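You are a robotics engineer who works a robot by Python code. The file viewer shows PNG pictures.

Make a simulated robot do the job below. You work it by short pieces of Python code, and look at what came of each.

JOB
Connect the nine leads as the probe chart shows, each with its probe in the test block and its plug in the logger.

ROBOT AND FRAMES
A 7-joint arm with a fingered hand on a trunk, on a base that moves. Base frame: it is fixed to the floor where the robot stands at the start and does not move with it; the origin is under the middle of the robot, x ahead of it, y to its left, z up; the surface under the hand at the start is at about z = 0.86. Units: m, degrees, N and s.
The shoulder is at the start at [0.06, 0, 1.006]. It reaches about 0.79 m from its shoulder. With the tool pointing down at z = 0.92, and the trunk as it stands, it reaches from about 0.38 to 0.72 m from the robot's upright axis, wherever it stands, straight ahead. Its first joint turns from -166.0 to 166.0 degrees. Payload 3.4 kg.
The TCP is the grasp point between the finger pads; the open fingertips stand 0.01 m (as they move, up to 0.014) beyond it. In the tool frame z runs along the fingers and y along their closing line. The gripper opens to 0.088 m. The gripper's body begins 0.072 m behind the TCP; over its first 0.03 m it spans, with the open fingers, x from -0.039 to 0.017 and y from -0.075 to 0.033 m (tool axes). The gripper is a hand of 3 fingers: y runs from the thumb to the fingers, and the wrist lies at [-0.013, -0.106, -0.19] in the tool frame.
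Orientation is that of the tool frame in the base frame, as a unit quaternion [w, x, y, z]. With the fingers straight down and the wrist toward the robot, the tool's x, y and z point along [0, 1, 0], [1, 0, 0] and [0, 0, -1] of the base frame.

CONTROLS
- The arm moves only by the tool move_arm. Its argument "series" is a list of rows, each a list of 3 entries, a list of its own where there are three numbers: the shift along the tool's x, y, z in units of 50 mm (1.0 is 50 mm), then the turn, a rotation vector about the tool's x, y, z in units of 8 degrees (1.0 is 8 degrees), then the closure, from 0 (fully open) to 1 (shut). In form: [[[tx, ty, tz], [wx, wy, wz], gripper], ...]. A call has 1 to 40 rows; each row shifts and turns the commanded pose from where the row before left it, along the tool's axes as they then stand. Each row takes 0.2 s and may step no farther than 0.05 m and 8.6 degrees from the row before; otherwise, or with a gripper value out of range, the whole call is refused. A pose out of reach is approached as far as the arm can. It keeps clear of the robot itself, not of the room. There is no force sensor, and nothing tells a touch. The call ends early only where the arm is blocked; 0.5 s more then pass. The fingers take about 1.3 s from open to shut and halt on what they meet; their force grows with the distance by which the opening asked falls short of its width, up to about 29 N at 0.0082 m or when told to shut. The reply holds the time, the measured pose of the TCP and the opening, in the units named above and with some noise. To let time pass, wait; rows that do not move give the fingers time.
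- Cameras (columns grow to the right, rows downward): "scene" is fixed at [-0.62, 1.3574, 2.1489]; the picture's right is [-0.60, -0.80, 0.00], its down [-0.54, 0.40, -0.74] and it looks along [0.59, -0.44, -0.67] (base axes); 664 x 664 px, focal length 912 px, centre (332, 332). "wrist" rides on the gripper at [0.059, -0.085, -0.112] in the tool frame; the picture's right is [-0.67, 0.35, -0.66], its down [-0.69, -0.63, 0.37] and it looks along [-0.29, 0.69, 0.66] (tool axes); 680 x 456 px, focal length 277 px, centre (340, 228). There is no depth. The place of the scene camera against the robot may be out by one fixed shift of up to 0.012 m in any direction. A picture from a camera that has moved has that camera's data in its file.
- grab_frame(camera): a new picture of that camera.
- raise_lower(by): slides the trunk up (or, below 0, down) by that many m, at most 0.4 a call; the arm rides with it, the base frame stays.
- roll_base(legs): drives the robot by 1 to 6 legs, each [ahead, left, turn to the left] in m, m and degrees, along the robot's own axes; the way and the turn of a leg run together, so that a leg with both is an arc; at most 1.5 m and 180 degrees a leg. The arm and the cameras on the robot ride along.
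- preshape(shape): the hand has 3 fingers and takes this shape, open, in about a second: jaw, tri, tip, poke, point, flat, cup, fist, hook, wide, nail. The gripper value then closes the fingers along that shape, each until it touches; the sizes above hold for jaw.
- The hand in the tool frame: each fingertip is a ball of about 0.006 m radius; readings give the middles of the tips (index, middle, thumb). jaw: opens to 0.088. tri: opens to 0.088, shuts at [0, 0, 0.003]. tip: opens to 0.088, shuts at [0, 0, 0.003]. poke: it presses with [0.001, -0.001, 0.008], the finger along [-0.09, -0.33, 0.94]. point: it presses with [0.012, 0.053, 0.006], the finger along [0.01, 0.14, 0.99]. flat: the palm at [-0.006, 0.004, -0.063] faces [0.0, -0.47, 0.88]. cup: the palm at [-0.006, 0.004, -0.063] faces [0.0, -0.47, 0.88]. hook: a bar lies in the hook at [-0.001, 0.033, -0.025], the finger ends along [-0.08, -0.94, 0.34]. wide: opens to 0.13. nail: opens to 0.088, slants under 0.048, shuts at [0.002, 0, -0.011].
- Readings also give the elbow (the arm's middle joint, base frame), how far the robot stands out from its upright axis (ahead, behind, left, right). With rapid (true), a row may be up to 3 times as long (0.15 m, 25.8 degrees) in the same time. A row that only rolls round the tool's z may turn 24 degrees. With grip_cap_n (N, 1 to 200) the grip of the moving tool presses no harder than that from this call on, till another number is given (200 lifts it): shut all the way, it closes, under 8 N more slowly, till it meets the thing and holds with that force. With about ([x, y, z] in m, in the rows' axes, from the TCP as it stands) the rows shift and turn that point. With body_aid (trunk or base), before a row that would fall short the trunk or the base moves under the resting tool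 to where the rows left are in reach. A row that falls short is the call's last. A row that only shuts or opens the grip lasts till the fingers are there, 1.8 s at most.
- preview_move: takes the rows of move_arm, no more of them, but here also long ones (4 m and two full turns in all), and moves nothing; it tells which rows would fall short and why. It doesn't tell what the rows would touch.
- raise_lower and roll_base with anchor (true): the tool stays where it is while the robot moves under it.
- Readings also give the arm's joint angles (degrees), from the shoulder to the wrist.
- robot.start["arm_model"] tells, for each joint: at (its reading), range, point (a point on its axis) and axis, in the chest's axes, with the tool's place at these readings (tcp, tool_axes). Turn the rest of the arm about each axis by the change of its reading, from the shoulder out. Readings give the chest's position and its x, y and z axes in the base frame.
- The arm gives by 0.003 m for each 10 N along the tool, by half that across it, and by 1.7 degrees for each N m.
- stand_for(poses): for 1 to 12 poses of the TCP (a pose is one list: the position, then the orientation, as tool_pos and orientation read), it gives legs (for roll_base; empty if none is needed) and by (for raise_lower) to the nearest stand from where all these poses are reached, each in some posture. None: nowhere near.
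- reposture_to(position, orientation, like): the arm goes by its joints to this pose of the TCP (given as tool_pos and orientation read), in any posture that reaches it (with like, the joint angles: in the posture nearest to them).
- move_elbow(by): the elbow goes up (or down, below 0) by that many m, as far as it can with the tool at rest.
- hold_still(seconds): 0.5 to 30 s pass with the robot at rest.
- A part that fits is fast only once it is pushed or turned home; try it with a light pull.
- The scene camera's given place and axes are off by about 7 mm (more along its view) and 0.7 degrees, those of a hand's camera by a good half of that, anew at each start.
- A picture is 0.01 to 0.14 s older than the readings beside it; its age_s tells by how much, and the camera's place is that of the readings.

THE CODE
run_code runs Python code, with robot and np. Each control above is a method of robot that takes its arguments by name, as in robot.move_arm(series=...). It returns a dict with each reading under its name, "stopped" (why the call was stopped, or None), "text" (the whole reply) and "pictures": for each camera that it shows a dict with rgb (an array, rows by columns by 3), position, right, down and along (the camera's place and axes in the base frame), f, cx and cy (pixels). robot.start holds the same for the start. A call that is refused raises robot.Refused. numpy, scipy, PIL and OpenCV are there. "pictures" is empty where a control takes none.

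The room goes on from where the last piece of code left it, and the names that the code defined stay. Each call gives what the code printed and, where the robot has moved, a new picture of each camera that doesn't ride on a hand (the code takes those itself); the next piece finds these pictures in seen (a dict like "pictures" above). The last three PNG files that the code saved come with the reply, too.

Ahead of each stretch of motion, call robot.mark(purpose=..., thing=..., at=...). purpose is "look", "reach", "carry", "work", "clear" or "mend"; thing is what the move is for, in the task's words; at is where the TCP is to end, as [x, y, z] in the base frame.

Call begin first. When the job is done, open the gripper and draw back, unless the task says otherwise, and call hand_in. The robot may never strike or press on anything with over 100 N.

Request:
begin()

```text
The code runs in /workdir/runs/start0.
time: 0.0
tool_pos: [0.5075, 0.0537, 1.1318]
orientation: [0.001, 0.707, 0.707, 0.0]
finger_gap: 0.0875
shape: jaw
fingertips: [[0.0048, 0.0488, 0.0023], [-0.0094, 0.05, 0.0031], [-0.0001, -0.0489, 0.0012]]
joint angles: [-17.7, 0.4, -11.0, 85.6, -4.7, 57.3, 7.9]
elbow: [0.0969, 0.0036, 1.2677]
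trunk travel left (down, up): [-0.479, 0.111]
robot x, y, heading: [-0.0002, -0.0025, 0.4]
stands out: [0.57, 0.245, 0.27, 0.236]
chest position: [-0.0, -0.0003, 1.0048]
chest axes: [[1.0, 0.0, 0.0004], [0.0, 1.0, -0.0006], [-0.0004, 0.0006, 1.0]]
at 0 s; pictures: scene
```

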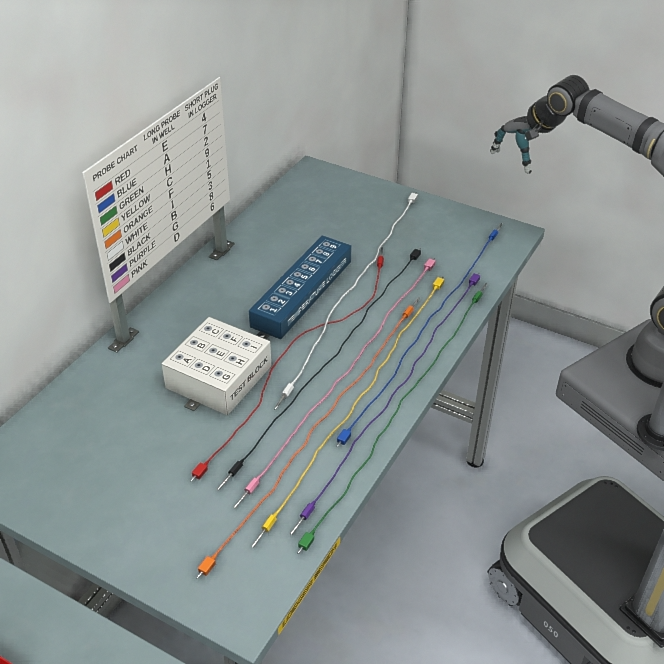

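```python
import numpy as np, cv2
from PIL import Image
print({k:v for k,v in robot.start.items() if k not in ('pictures','text')})
for k,p in robot.start['pictures'].items():
    print(k,{a:b for a,b in p.items() if a!='rgb'})
w=robot.grab_frame(camera='wrist')
print(w['text'])
p=w['pictures']['wrist']
print({a:b for a,b in p.items() if a!='rgb'})
Image.fromarray(p['rgb']).resize((1360,912),Image.LANCZOS).save('w0.png')
s=robot.start['pictures']['scene']['rgb']
Image.fromarray(s[60:320,70:250]).resize((900,1300),Image.LANCZOS).save('chart.png')
Image.fromarray(s[170:600,140:540]).resize((1400,1505),Image.LANCZOS).save('leads.png')
```

```text
{'stopped': None, 'time': 0.0, 'tool_pos': [0.5075, 0.0537, 1.1318], 'orientation': [0.001, 0.707, 0.707, 0.0], 'finger_gap': 0.0875, 'shape': 'jaw', 'fingertips': [[0.0048, 0.0488, 0.0023], [-0.0094, 0.05, 0.0031], [-0.0001, -0.0489, 0.0012]], 'joint angles': [-17.7, 0.4, -11.0, 85.6, -4.7, 57.3, 7.9], 'elbow': [0.0969, 0.0036, 1.2677], 'trunk travel left (down, up)': [-0.479, 0.111], 'robot x, y, heading': [-0.0002, -0.0025, 0.4], 'stands out': [0.57, 0.245, 0.27, 0.236], 'chest position': [-0.0, -0.0003, 1.0048], 'chest axes': [[1.0, 0.0, 0.0004], [0.0, 1.0, -0.0006], [-0.0004, 0.0006, 1.0]], 'arm_model': {'at': [-17.68, 0.39, -11.0, 85.64, -4.69, 57.26, 7.94], 'range': [[-164.0, 164.0], [-84.0, 118.0], [-147.0, 147.0], [2.0, 147.0], [-164.0, 164.0], [-115.0, 115.0], [-172.0, 172.0]], 'point': [[0.0603, -0.0005, -0.1532], [0.0604, -0.0006, 0.0003], [0.0609, -0.0005, 0.0784], [0.0962, 0.0037, 0.2605], [0.1924, 0.015, 0.3015], [0.4016, 0.0396, 0.316], [0.4437, 0.0396, 0.2601]], 'axis': [[-0.0004, 0.0006, -1.0], [-0.3038, 0.9527, 0.0007], [0.0069, 0.0015, 1.0], [-0.1164, 0.9932, -0.0006], [0.9908, 0.1161, 0.069], [-0.1104, 0.9905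, -0.0821], [0.6014, 0.0008, -0.799]], 'slides': [False, False, False, False, False, False, False], 'tcp': [0.5074, 0.0524, 0.1262], 'tool_axes': [[0.0, 1.0, 0.001], [1.0, 0.0, -0.0006], [-0.0006, 0.001, -1.0]]}}
scene {'position': array([-0.62  ,  1.3574,  2.1489]), 'right': array([-0.5969, -0.8023,  0.    ]), 'down': array([-0.5389,  0.4009, -0.7409]), 'along': array([ 0.5944, -0.4422, -0.6716]), 'f': 912.2, 'cx': 332.0, 'cy': 332.0, 'age_s': 0.074}
wrist {'position': array([0.422 , 0.1142, 1.2428]), 'right': array([ 0.3467, -0.6692,  0.6572]), 'down': array([-0.63  , -0.6852, -0.3654]), 'along': array([ 0.6949, -0.2873, -0.6592]), 'f': 276.8, 'cx': 340.0, 'cy': 228.0, 'age_s': 0.024}
taken
{'position': array([0.422 , 0.1142, 1.2428]), 'right': array([ 0.3467, -0.6692,  0.6572]), 'down': array([-0.63  , -0.6852, -0.3654]), 'along': array([ 0.6949, -0.2873, -0.6592]), 'f': 276.8, 'cx': 340.0, 'cy': 228.0, 'age_s': 0.024}
at 0 s; pictures: w0.png, chart.png, leads.png
```

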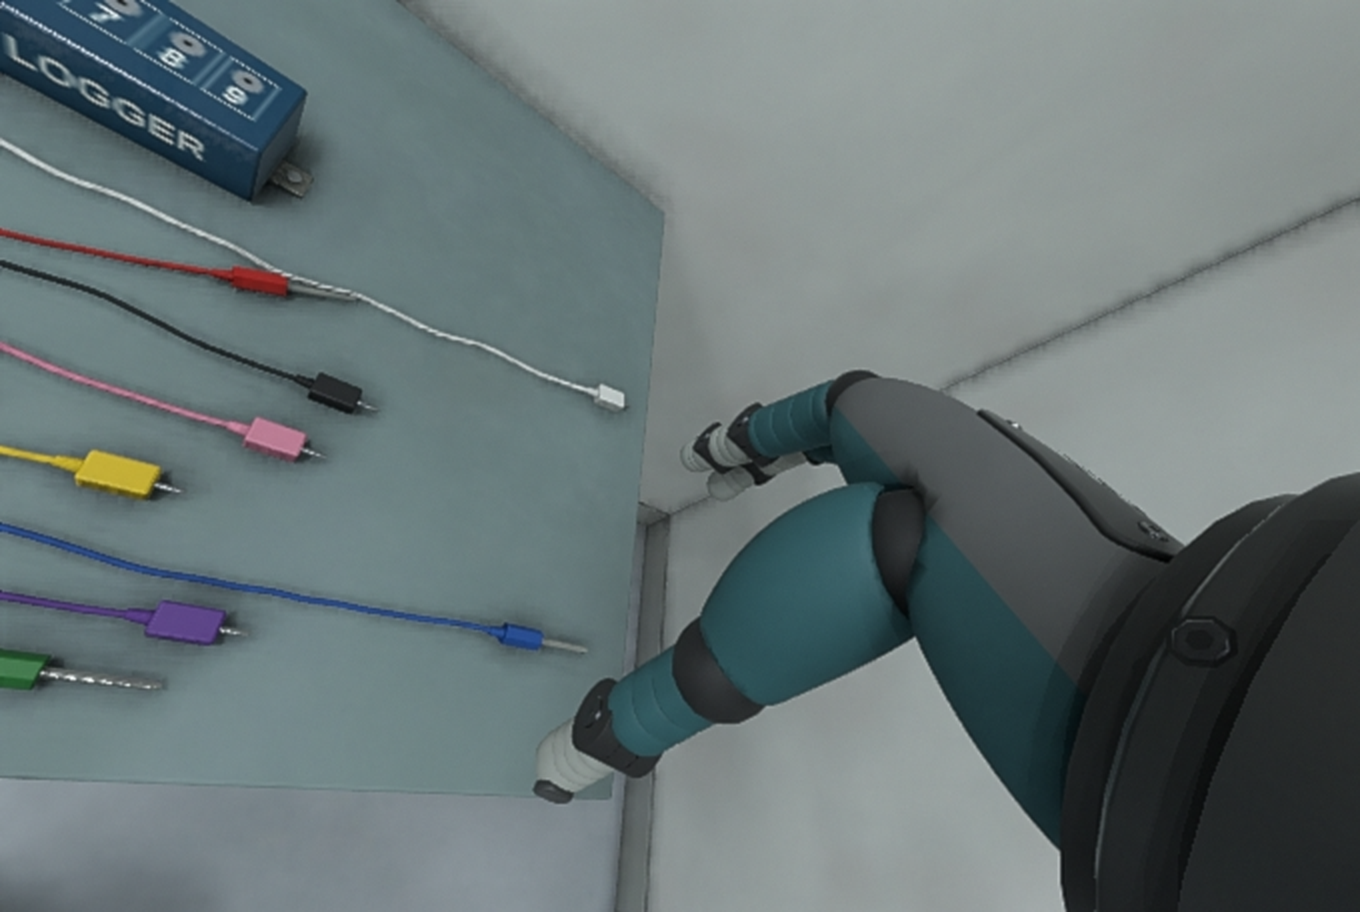

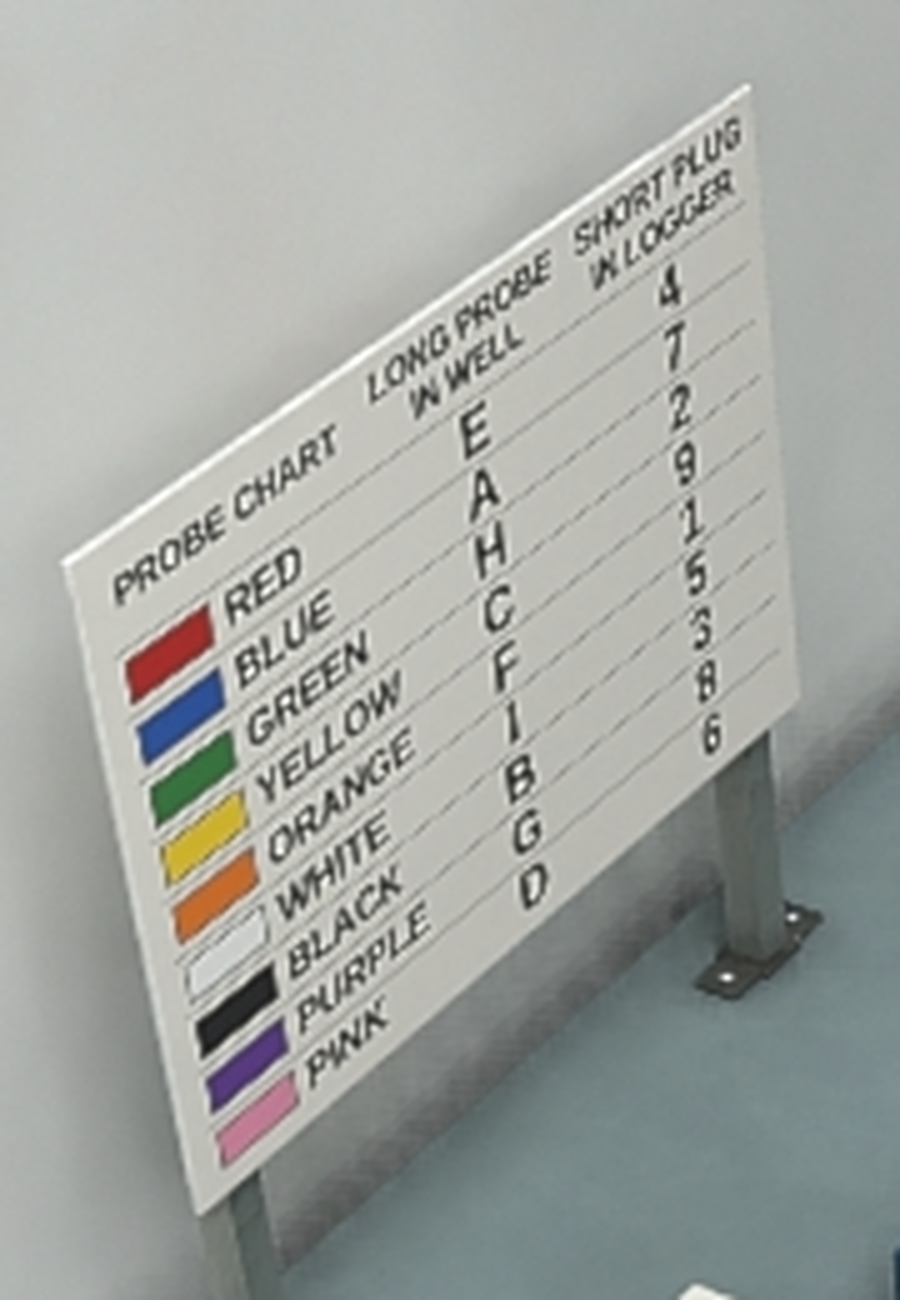

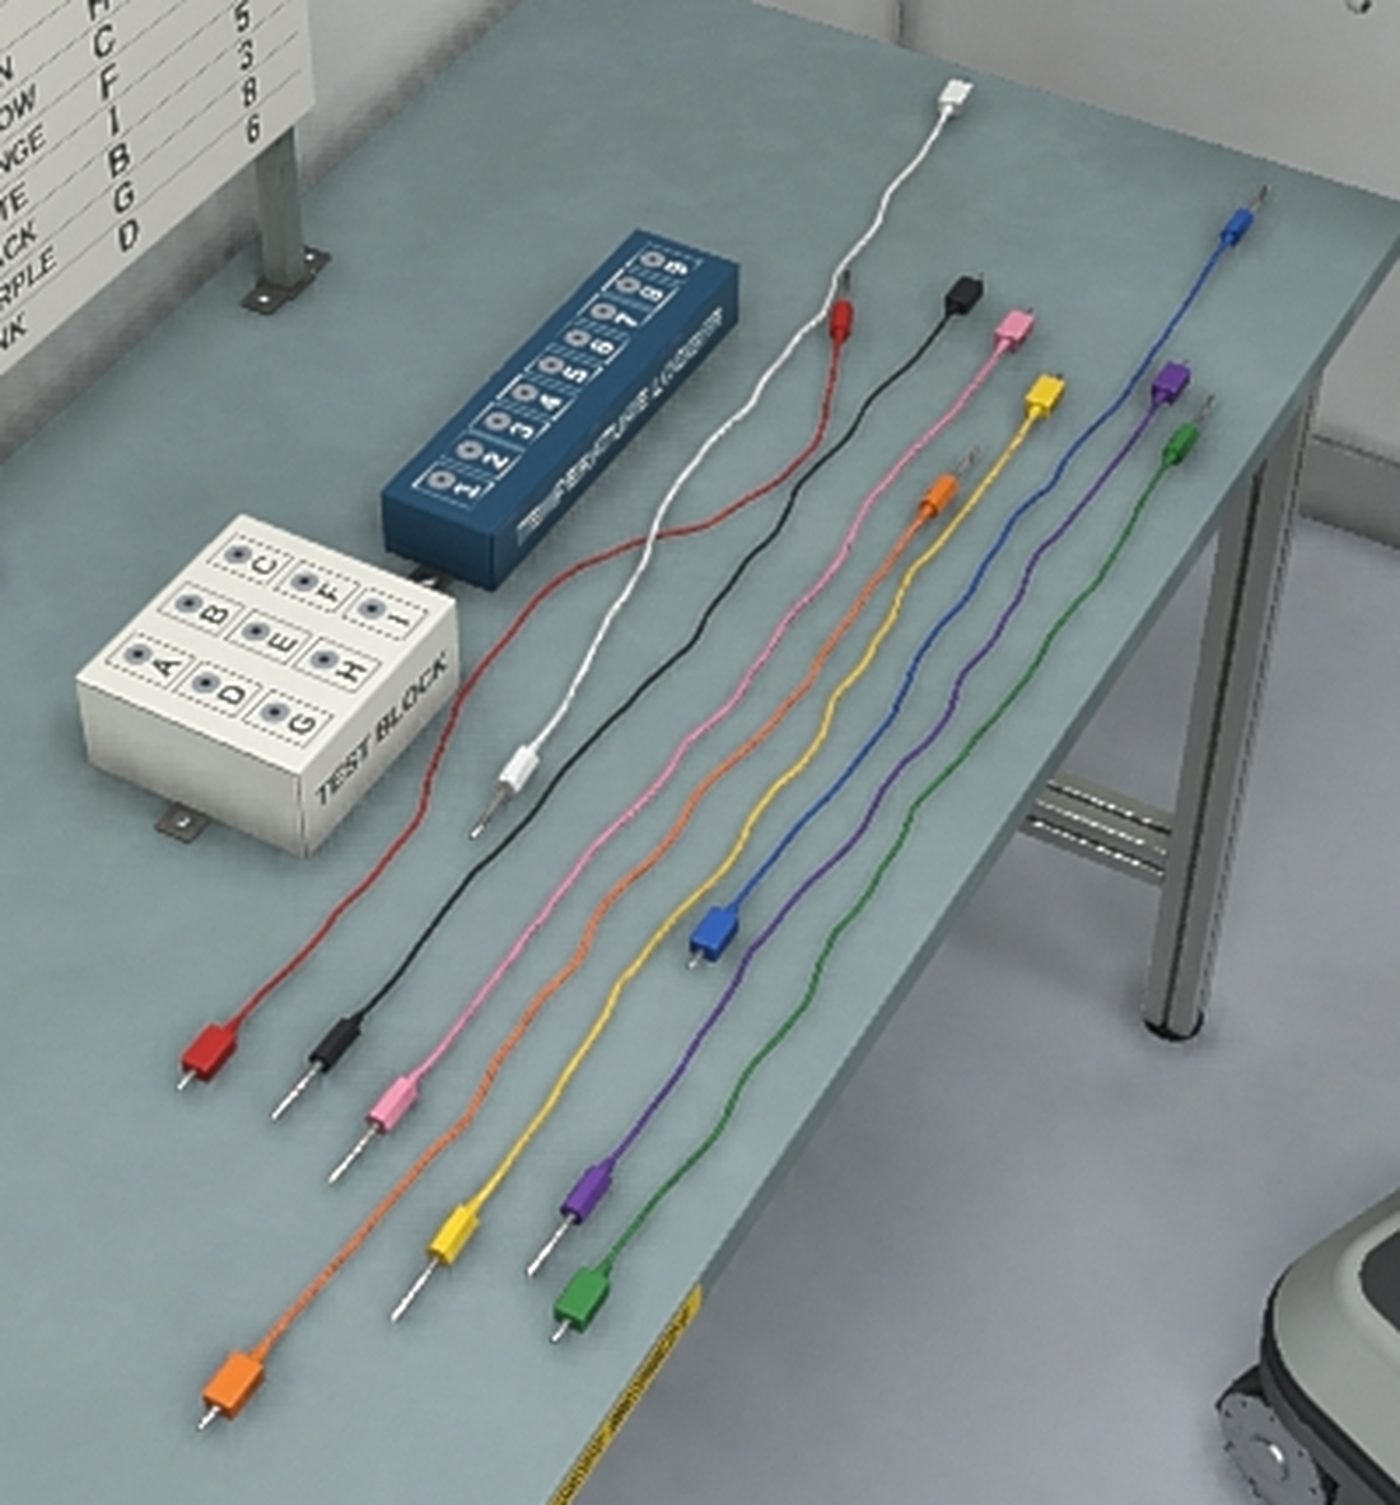

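```python
def grab(cam,n=4):
    ims=[];
    for i in range(n):
        r=robot.grab_frame(camera=cam); p=r['pictures'][cam]; ims.append(p['rgb'].astype(np.float32))
    p=dict(p); p['rgb']=np.clip(np.mean(ims,0),0,255).astype(np.uint8); p['f32']=np.mean(ims,0)
    return p
print(robot.grab_frame(camera='scene').keys())
S0=grab('scene',12); W0=grab('wrist',12)
def ray(p,u,v):
    d=p['along']+p['right']*(u-p['cx'])/p['f']+p['down']*(v-p['cy'])/p['f']; return d/np.linalg.norm(d)
def hit(p,u,v,z):
    d=ray(p,u,v); t=(z-p['position'][2])/d[2]; return p['position']+t*d
def proj(p,X):
    d=np.asarray(X)-p['position']; z=d@p['along']
    return np.stack([p['cx']+p['f']*(d@p['right'])/z,p['cy']+p['f']*(d@p['down'])/z],-1)
def ortho(p,x0,x1,y0,y1,z,res=0.001):
    xs=np.arange(x1,x0,-res); ys=np.arange(y1,y0,-res)
    X,Y=np.meshgrid(xs,ys,indexing='ij'); P=np.stack([X,Y,np.full_like(X,z)],-1)
    uv=proj(p,P).astype(np.float32)
    return cv2.remap(p['rgb'],uv[...,0]-0.5,uv[...,1]-0.5,cv2.INTER_CUBIC)
o=ortho(S0,0.3,1.1,-0.4,1.0,0.865,0.001)
for x in np.arange(0.3,1.1,0.1):
    r=int(round((1.1-x)/0.001)); cv2.line(o,(0,r),(o.shape[1],r),(255,255,0),1); cv2.putText(o,f'{x:.1f}',(2,r-2),0,0.5,(255,0,0),1)
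for y in np.arange(-0.4,1.0,0.1):
    c=int(round((1.0-y)/0.001)); cv2.line(o,(c,0),(c,o.shape[0]),(255,255,0),1); cv2.putText(o,f'{y:.1f}',(c+2,14),0,0.5,(255,0,0),1)
Image.fromarray(o).save('o.png')
Image.fromarray(S0['rgb'][520:650,260:360]).resize((1000,1300),Image.LANCZOS).rotate(-55,expand=True).save('lab.png')
Image.fromarray(S0['rgb'][220:430,150:370]).resize((1320,1260),Image.LANCZOS).save('blocks.png')
```

```text
dict_keys(['stopped', 'text', 'taken', 'pictures'])
at 0 s; pictures: o.png, lab.png, blocks.png
```

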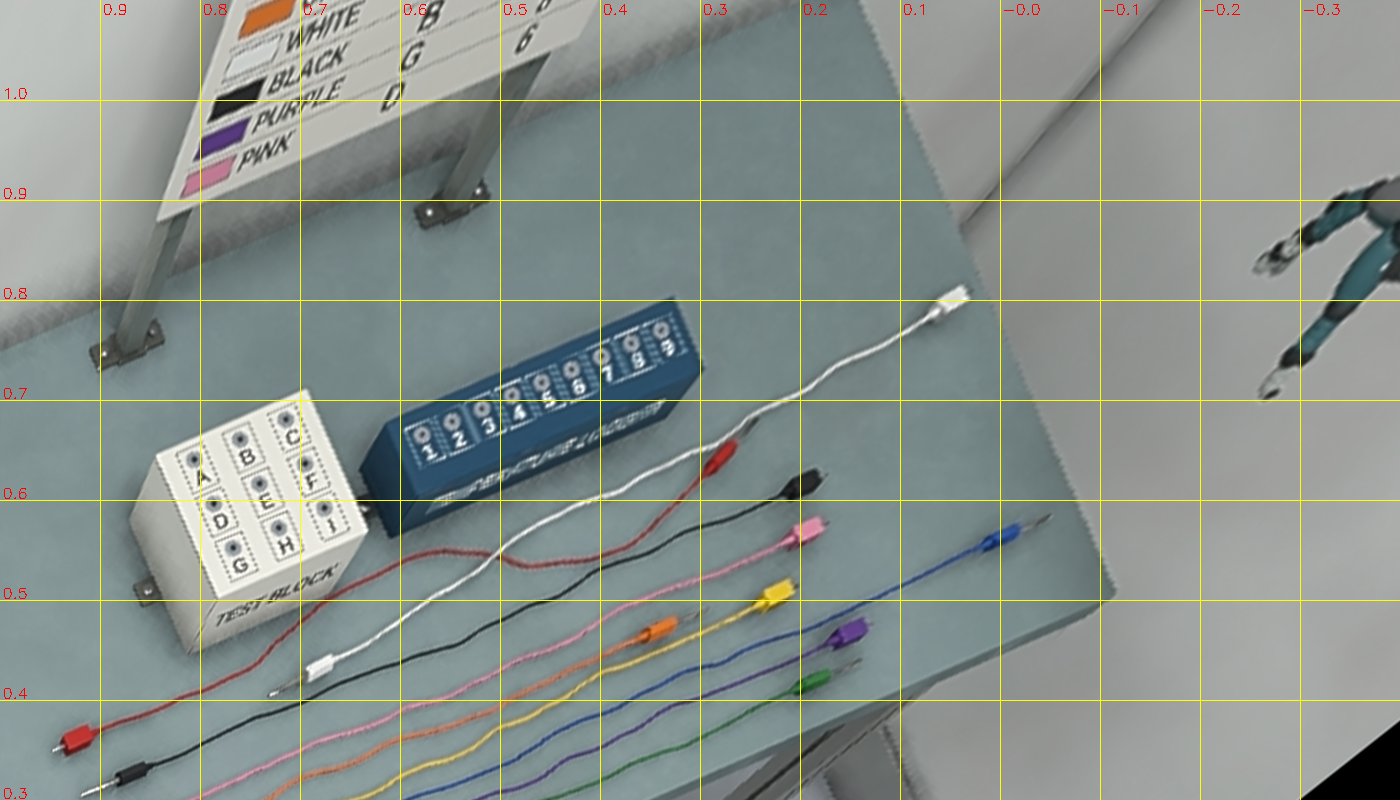

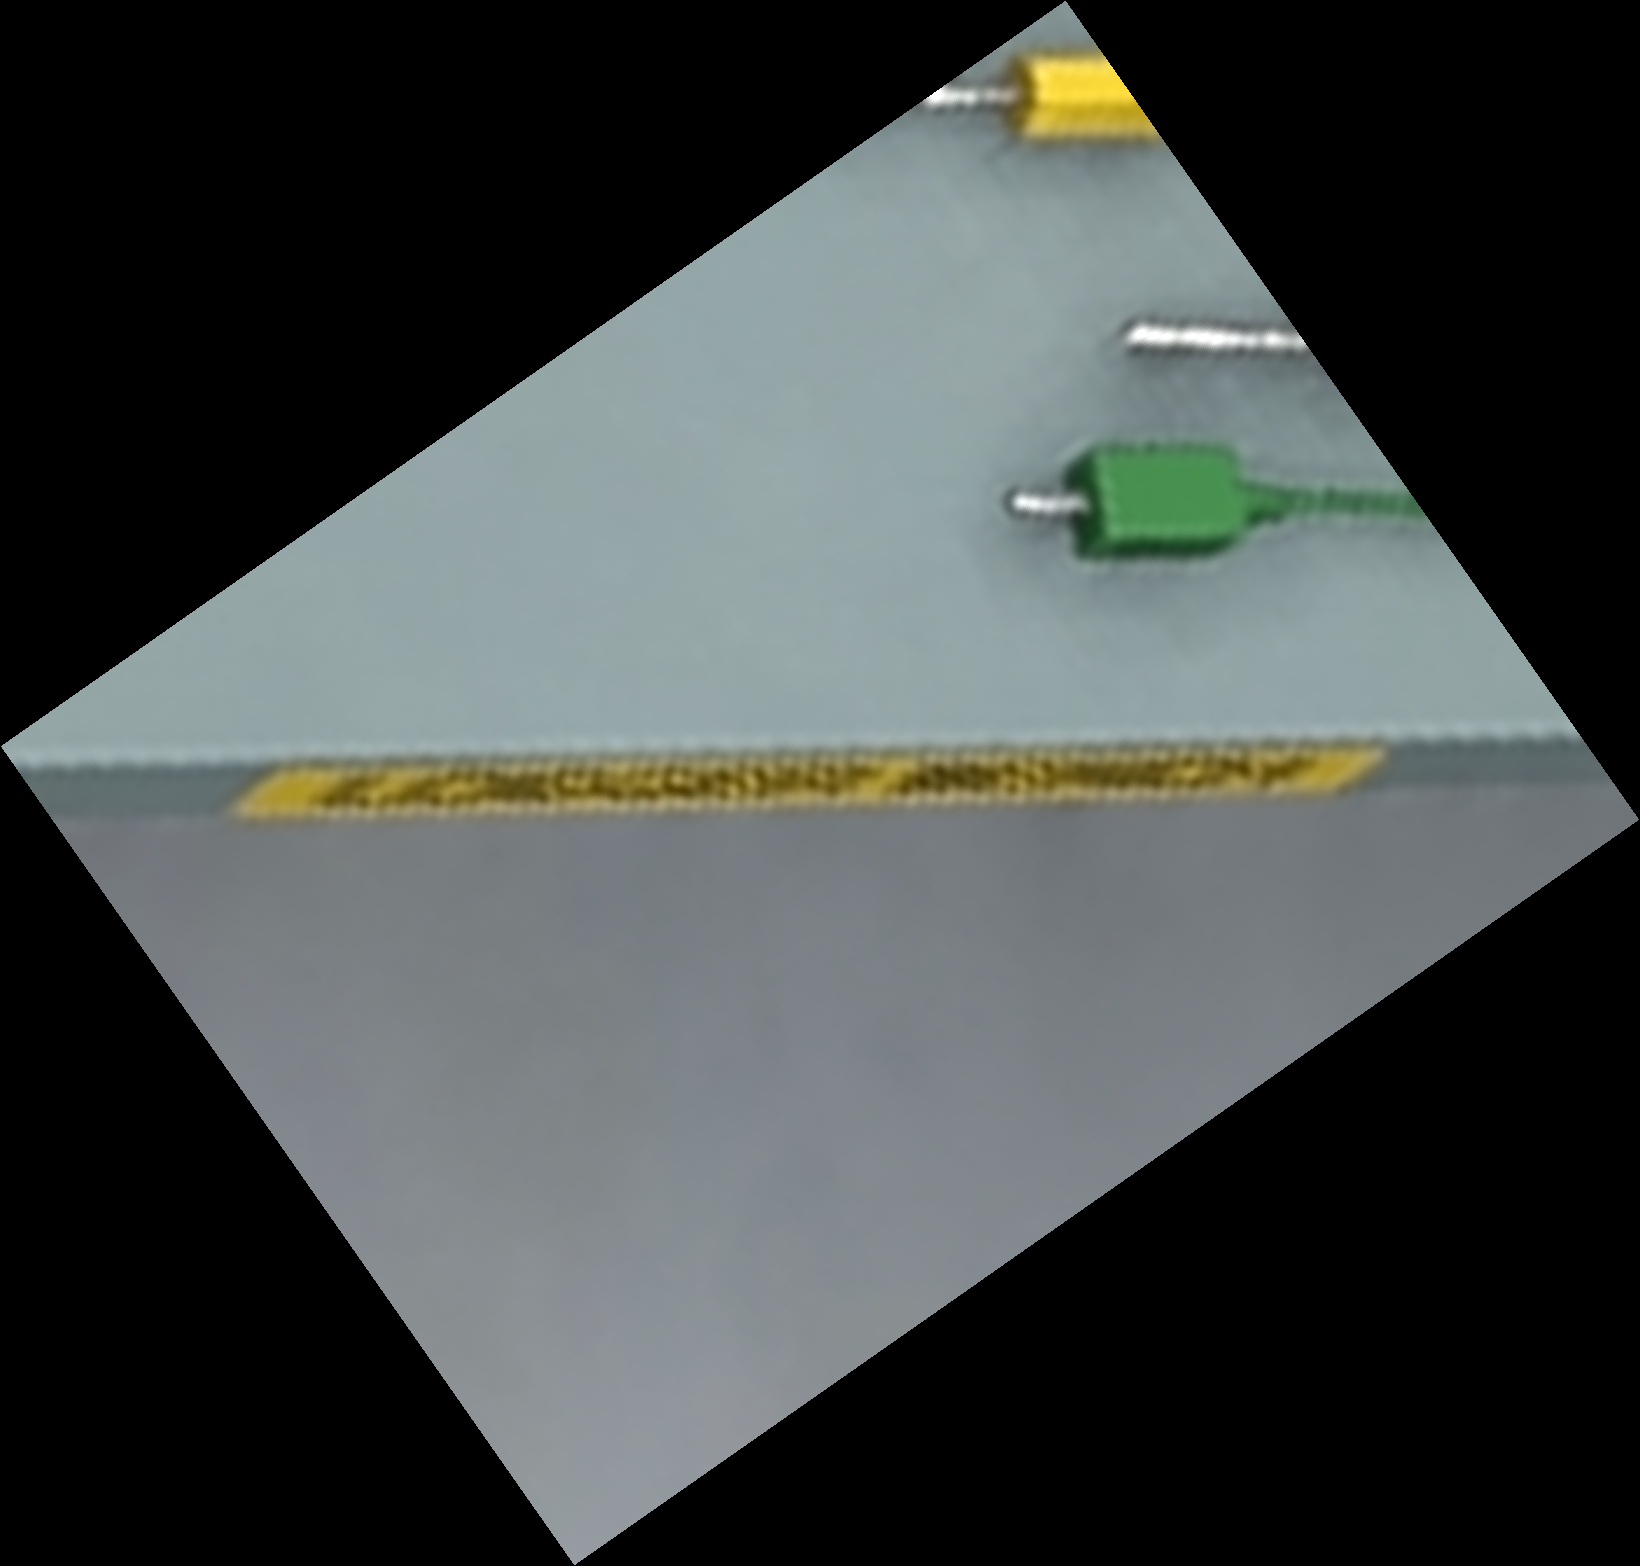

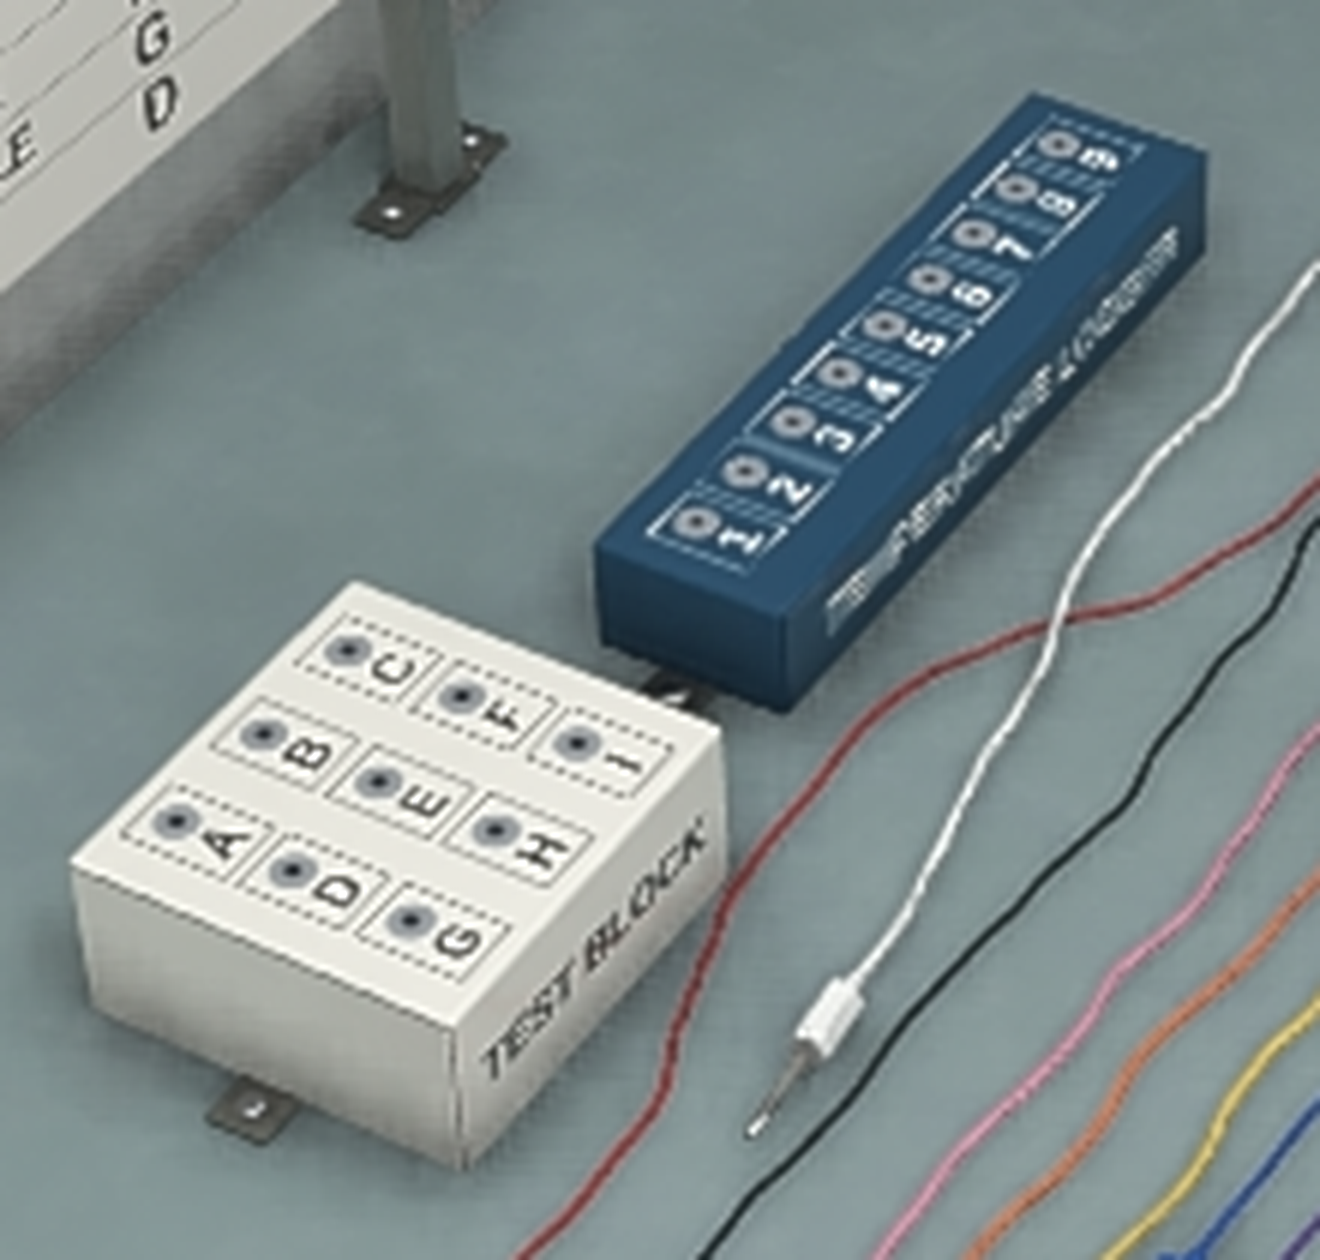

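```python
import time
for i in range(4):
    r=robot.grab_frame(camera='wrist'); p=r['pictures']['wrist']; print(p['position'],p['along'],p['age_s'],r['taken'])
A=hit(S0,543,229,0.86);B=hit(S0,257,663,0.86); print(A,B,np.degrees(np.arctan2(*(B-A)[[1,0]]))-90)
hd=np.radians(np.degrees(np.arctan2(*(B-A)[[1,0]]))-90)
RT=np.array([[np.cos(hd),-np.sin(hd),0],[np.sin(hd),np.cos(hd),0],[0,0,1]])  # table axes (n,u,z) in base
def T2B(p): return np.asarray(p,float)@RT.T
def B2T(p): return np.asarray(p,float)@RT
def orthoT(p,x0,x1,y0,y1,z,res=0.001,grid=0.1):
    xs=np.arange(x1,x0,-res); ys=np.arange(y1,y0,-res)
    X,Y=np.meshgrid(xs,ys,indexing='ij'); P=T2B(np.stack([X,Y,np.full_like(X,z)],-1))
    uv=proj(p,P).astype(np.float32)
    o=cv2.remap(p['rgb'],uv[...,0]-0.5,uv[...,1]-0.5,cv2.INTER_CUBIC)
    if grid:
        g=o.copy()
        for x in np.arange(np.ceil(x0/grid)*grid,x1,grid):
            r=int(round((x1-x)/res)); cv2.line(g,(0,r),(o.shape[1],r),(255,255,0),1); cv2.putText(o,f'{x:.2f}',(2,r-2),0,0.45,(255,0,0),1);cv2.putText(g,f'{x:.2f}',(2,r-2),0,0.45,(255,0,0),1)
        for y in np.arange(np.ceil(y0/grid)*grid,y1,grid):
            c=int(round((y1-y)/res)); cv2.line(g,(c,0),(c,o.shape[0]),(255,255,0),1); cv2.putText(o,f'{y:.2f}',(c+2,14),0,0.45,(255,0,0),1);cv2.putText(g,f'{y:.2f}',(c+2,14),0,0.45,(255,0,0),1)
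        o=cv2.addWeighted(o,0.65,g,0.35,0)
    return o
Image.fromarray(orthoT(S0,0.3,1.15,-0.4,1.15,0.865)).save('o.png')
Image.fromarray(orthoT(W0,0.38,0.9,-0.35,0.25,0.865,0.0005,0.05)).save('o2.png')
print(B2T(A),B2T(B))
import os; print(os.cpu_count())
import importlib
for m in ['scipy','matplotlib','mujoco','torch','skimage','numba']:
    print(m, importlib.util.find_spec(m) is not None)
```

```text
[0.422  0.1142 1.2428] [ 0.6949 -0.2873 -0.6592] 0.024 
[0.422  0.1142 1.2428] [ 0.6949 -0.2873 -0.6592] 0.024 
[0.422  0.1142 1.2428] [ 0.6949 -0.2873 -0.6592] 0.024 
[0.422  0.1142 1.2428] [ 0.6949 -0.2873 -0.6592] 0.024 
[ 0.51377577 -0.11806727  0.86      ] [-0.00609825  1.04112979  0.86      ] 24.155170011704016
[ 0.42047564 -0.31797116  0.86      ] [0.42047564 0.95246452 0.86      ]
2
scipy True
matplotlib False
mujoco True
torch False
skimage False
numba False
at 0 s; pictures: o.png, o2.png
```

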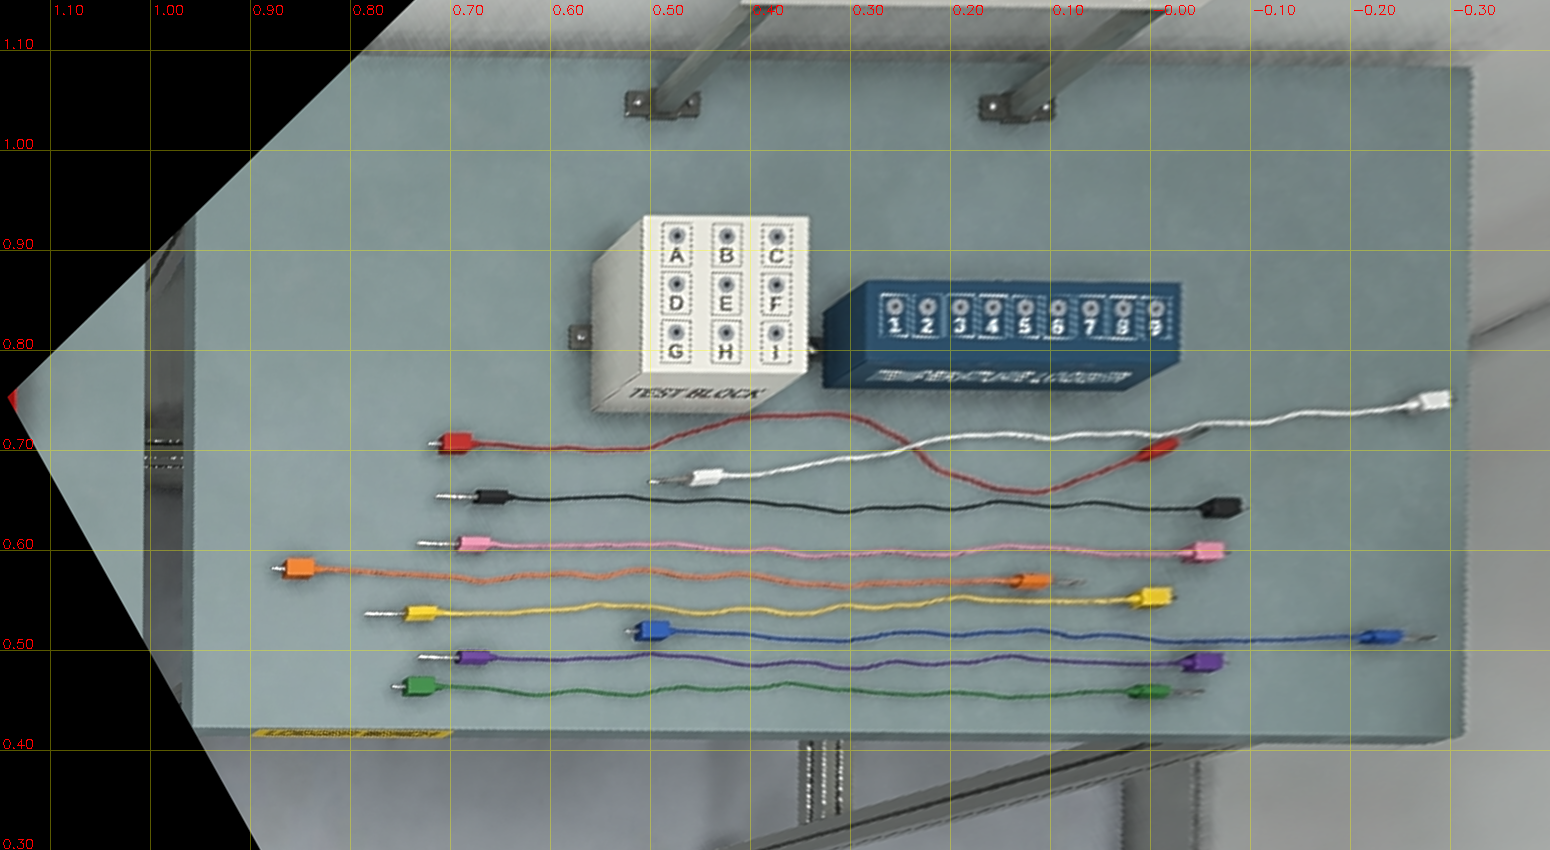

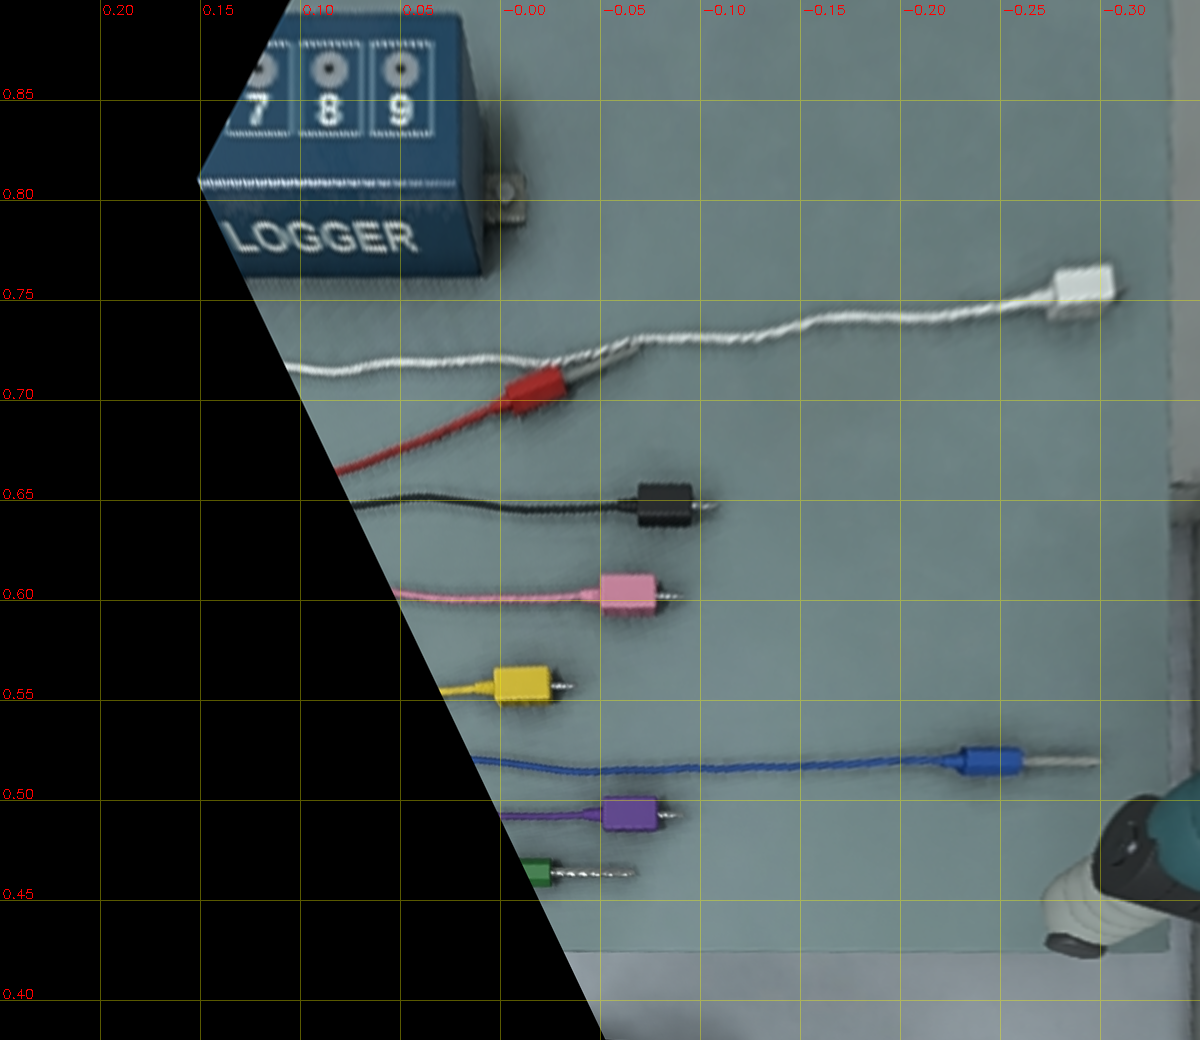

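```python
def crop(p,u0,v0,u1,v1,s,name=None,pts=None):
    im=np.array(Image.fromarray(p['rgb'][v0:v1,u0:u1]).resize(((u1-u0)*s,(v1-v0)*s),Image.BICUBIC))
    if pts is not None:
        for q in np.atleast_2d(pts):
            c=(int(round((q[0]-u0)*s)),int(round((q[1]-v0)*s))); cv2.drawMarker(im,c,(255,0,255),cv2.MARKER_CROSS,9,1)
    if name: Image.fromarray(im).save(name)
    return im
crop(S0,480,60,664,200,7,'a.png',proj(S0,np.array([W0['position'],robot.start['tool_pos']])))
crop(S0,440,270,664,664,3,'b.png')
crop(W0,0,110,330,370,4,'c.png')
for z in [0.7,0.75,0.8,0.85]: print(z,hit(S0,561,372,z).round(3),hit(S0,640,327,z).round(3),hit(S0,663,445,z).round(3))
for z in [0.1,0.15,0.2,0.25]: print(z,hit(S0,503,545,z).round(3),hit(S0,603,478,z).round(3))
print(hit(S0,478,466,0).round(3),B2T(hit(S0,478,466,0)))
```

```text
0.7 [0.246 0.069 0.7  ] [ 0.239 -0.195  0.7  ] [-0.03  0.06  0.7 ]
0.75 [0.216 0.114 0.75 ] [ 0.209 -0.142  0.75 ] [-0.05   0.105  0.75 ]
0.8 [0.186 0.158 0.8  ] [ 0.18  -0.088  0.8  ] [-0.07   0.149  0.8  ]
0.85 [0.157 0.203 0.85 ] [ 0.15  -0.034  0.85 ] [-0.091  0.194  0.85 ]
0.1 [0.245 0.147 0.1  ] [ 0.238 -0.241  0.1  ]
0.15 [0.224 0.176 0.15 ] [ 0.217 -0.202  0.15 ]
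0.2 [0.203 0.206 0.2  ] [ 0.196 -0.163  0.2  ]
0.25 [0.182 0.236 0.25 ] [ 0.175 -0.124  0.25 ]
[ 0.536 -0.052  0.   ] [ 0.46761727 -0.26626465  0.        ]
at 0 s; pictures: a.png, b.png, c.png
```

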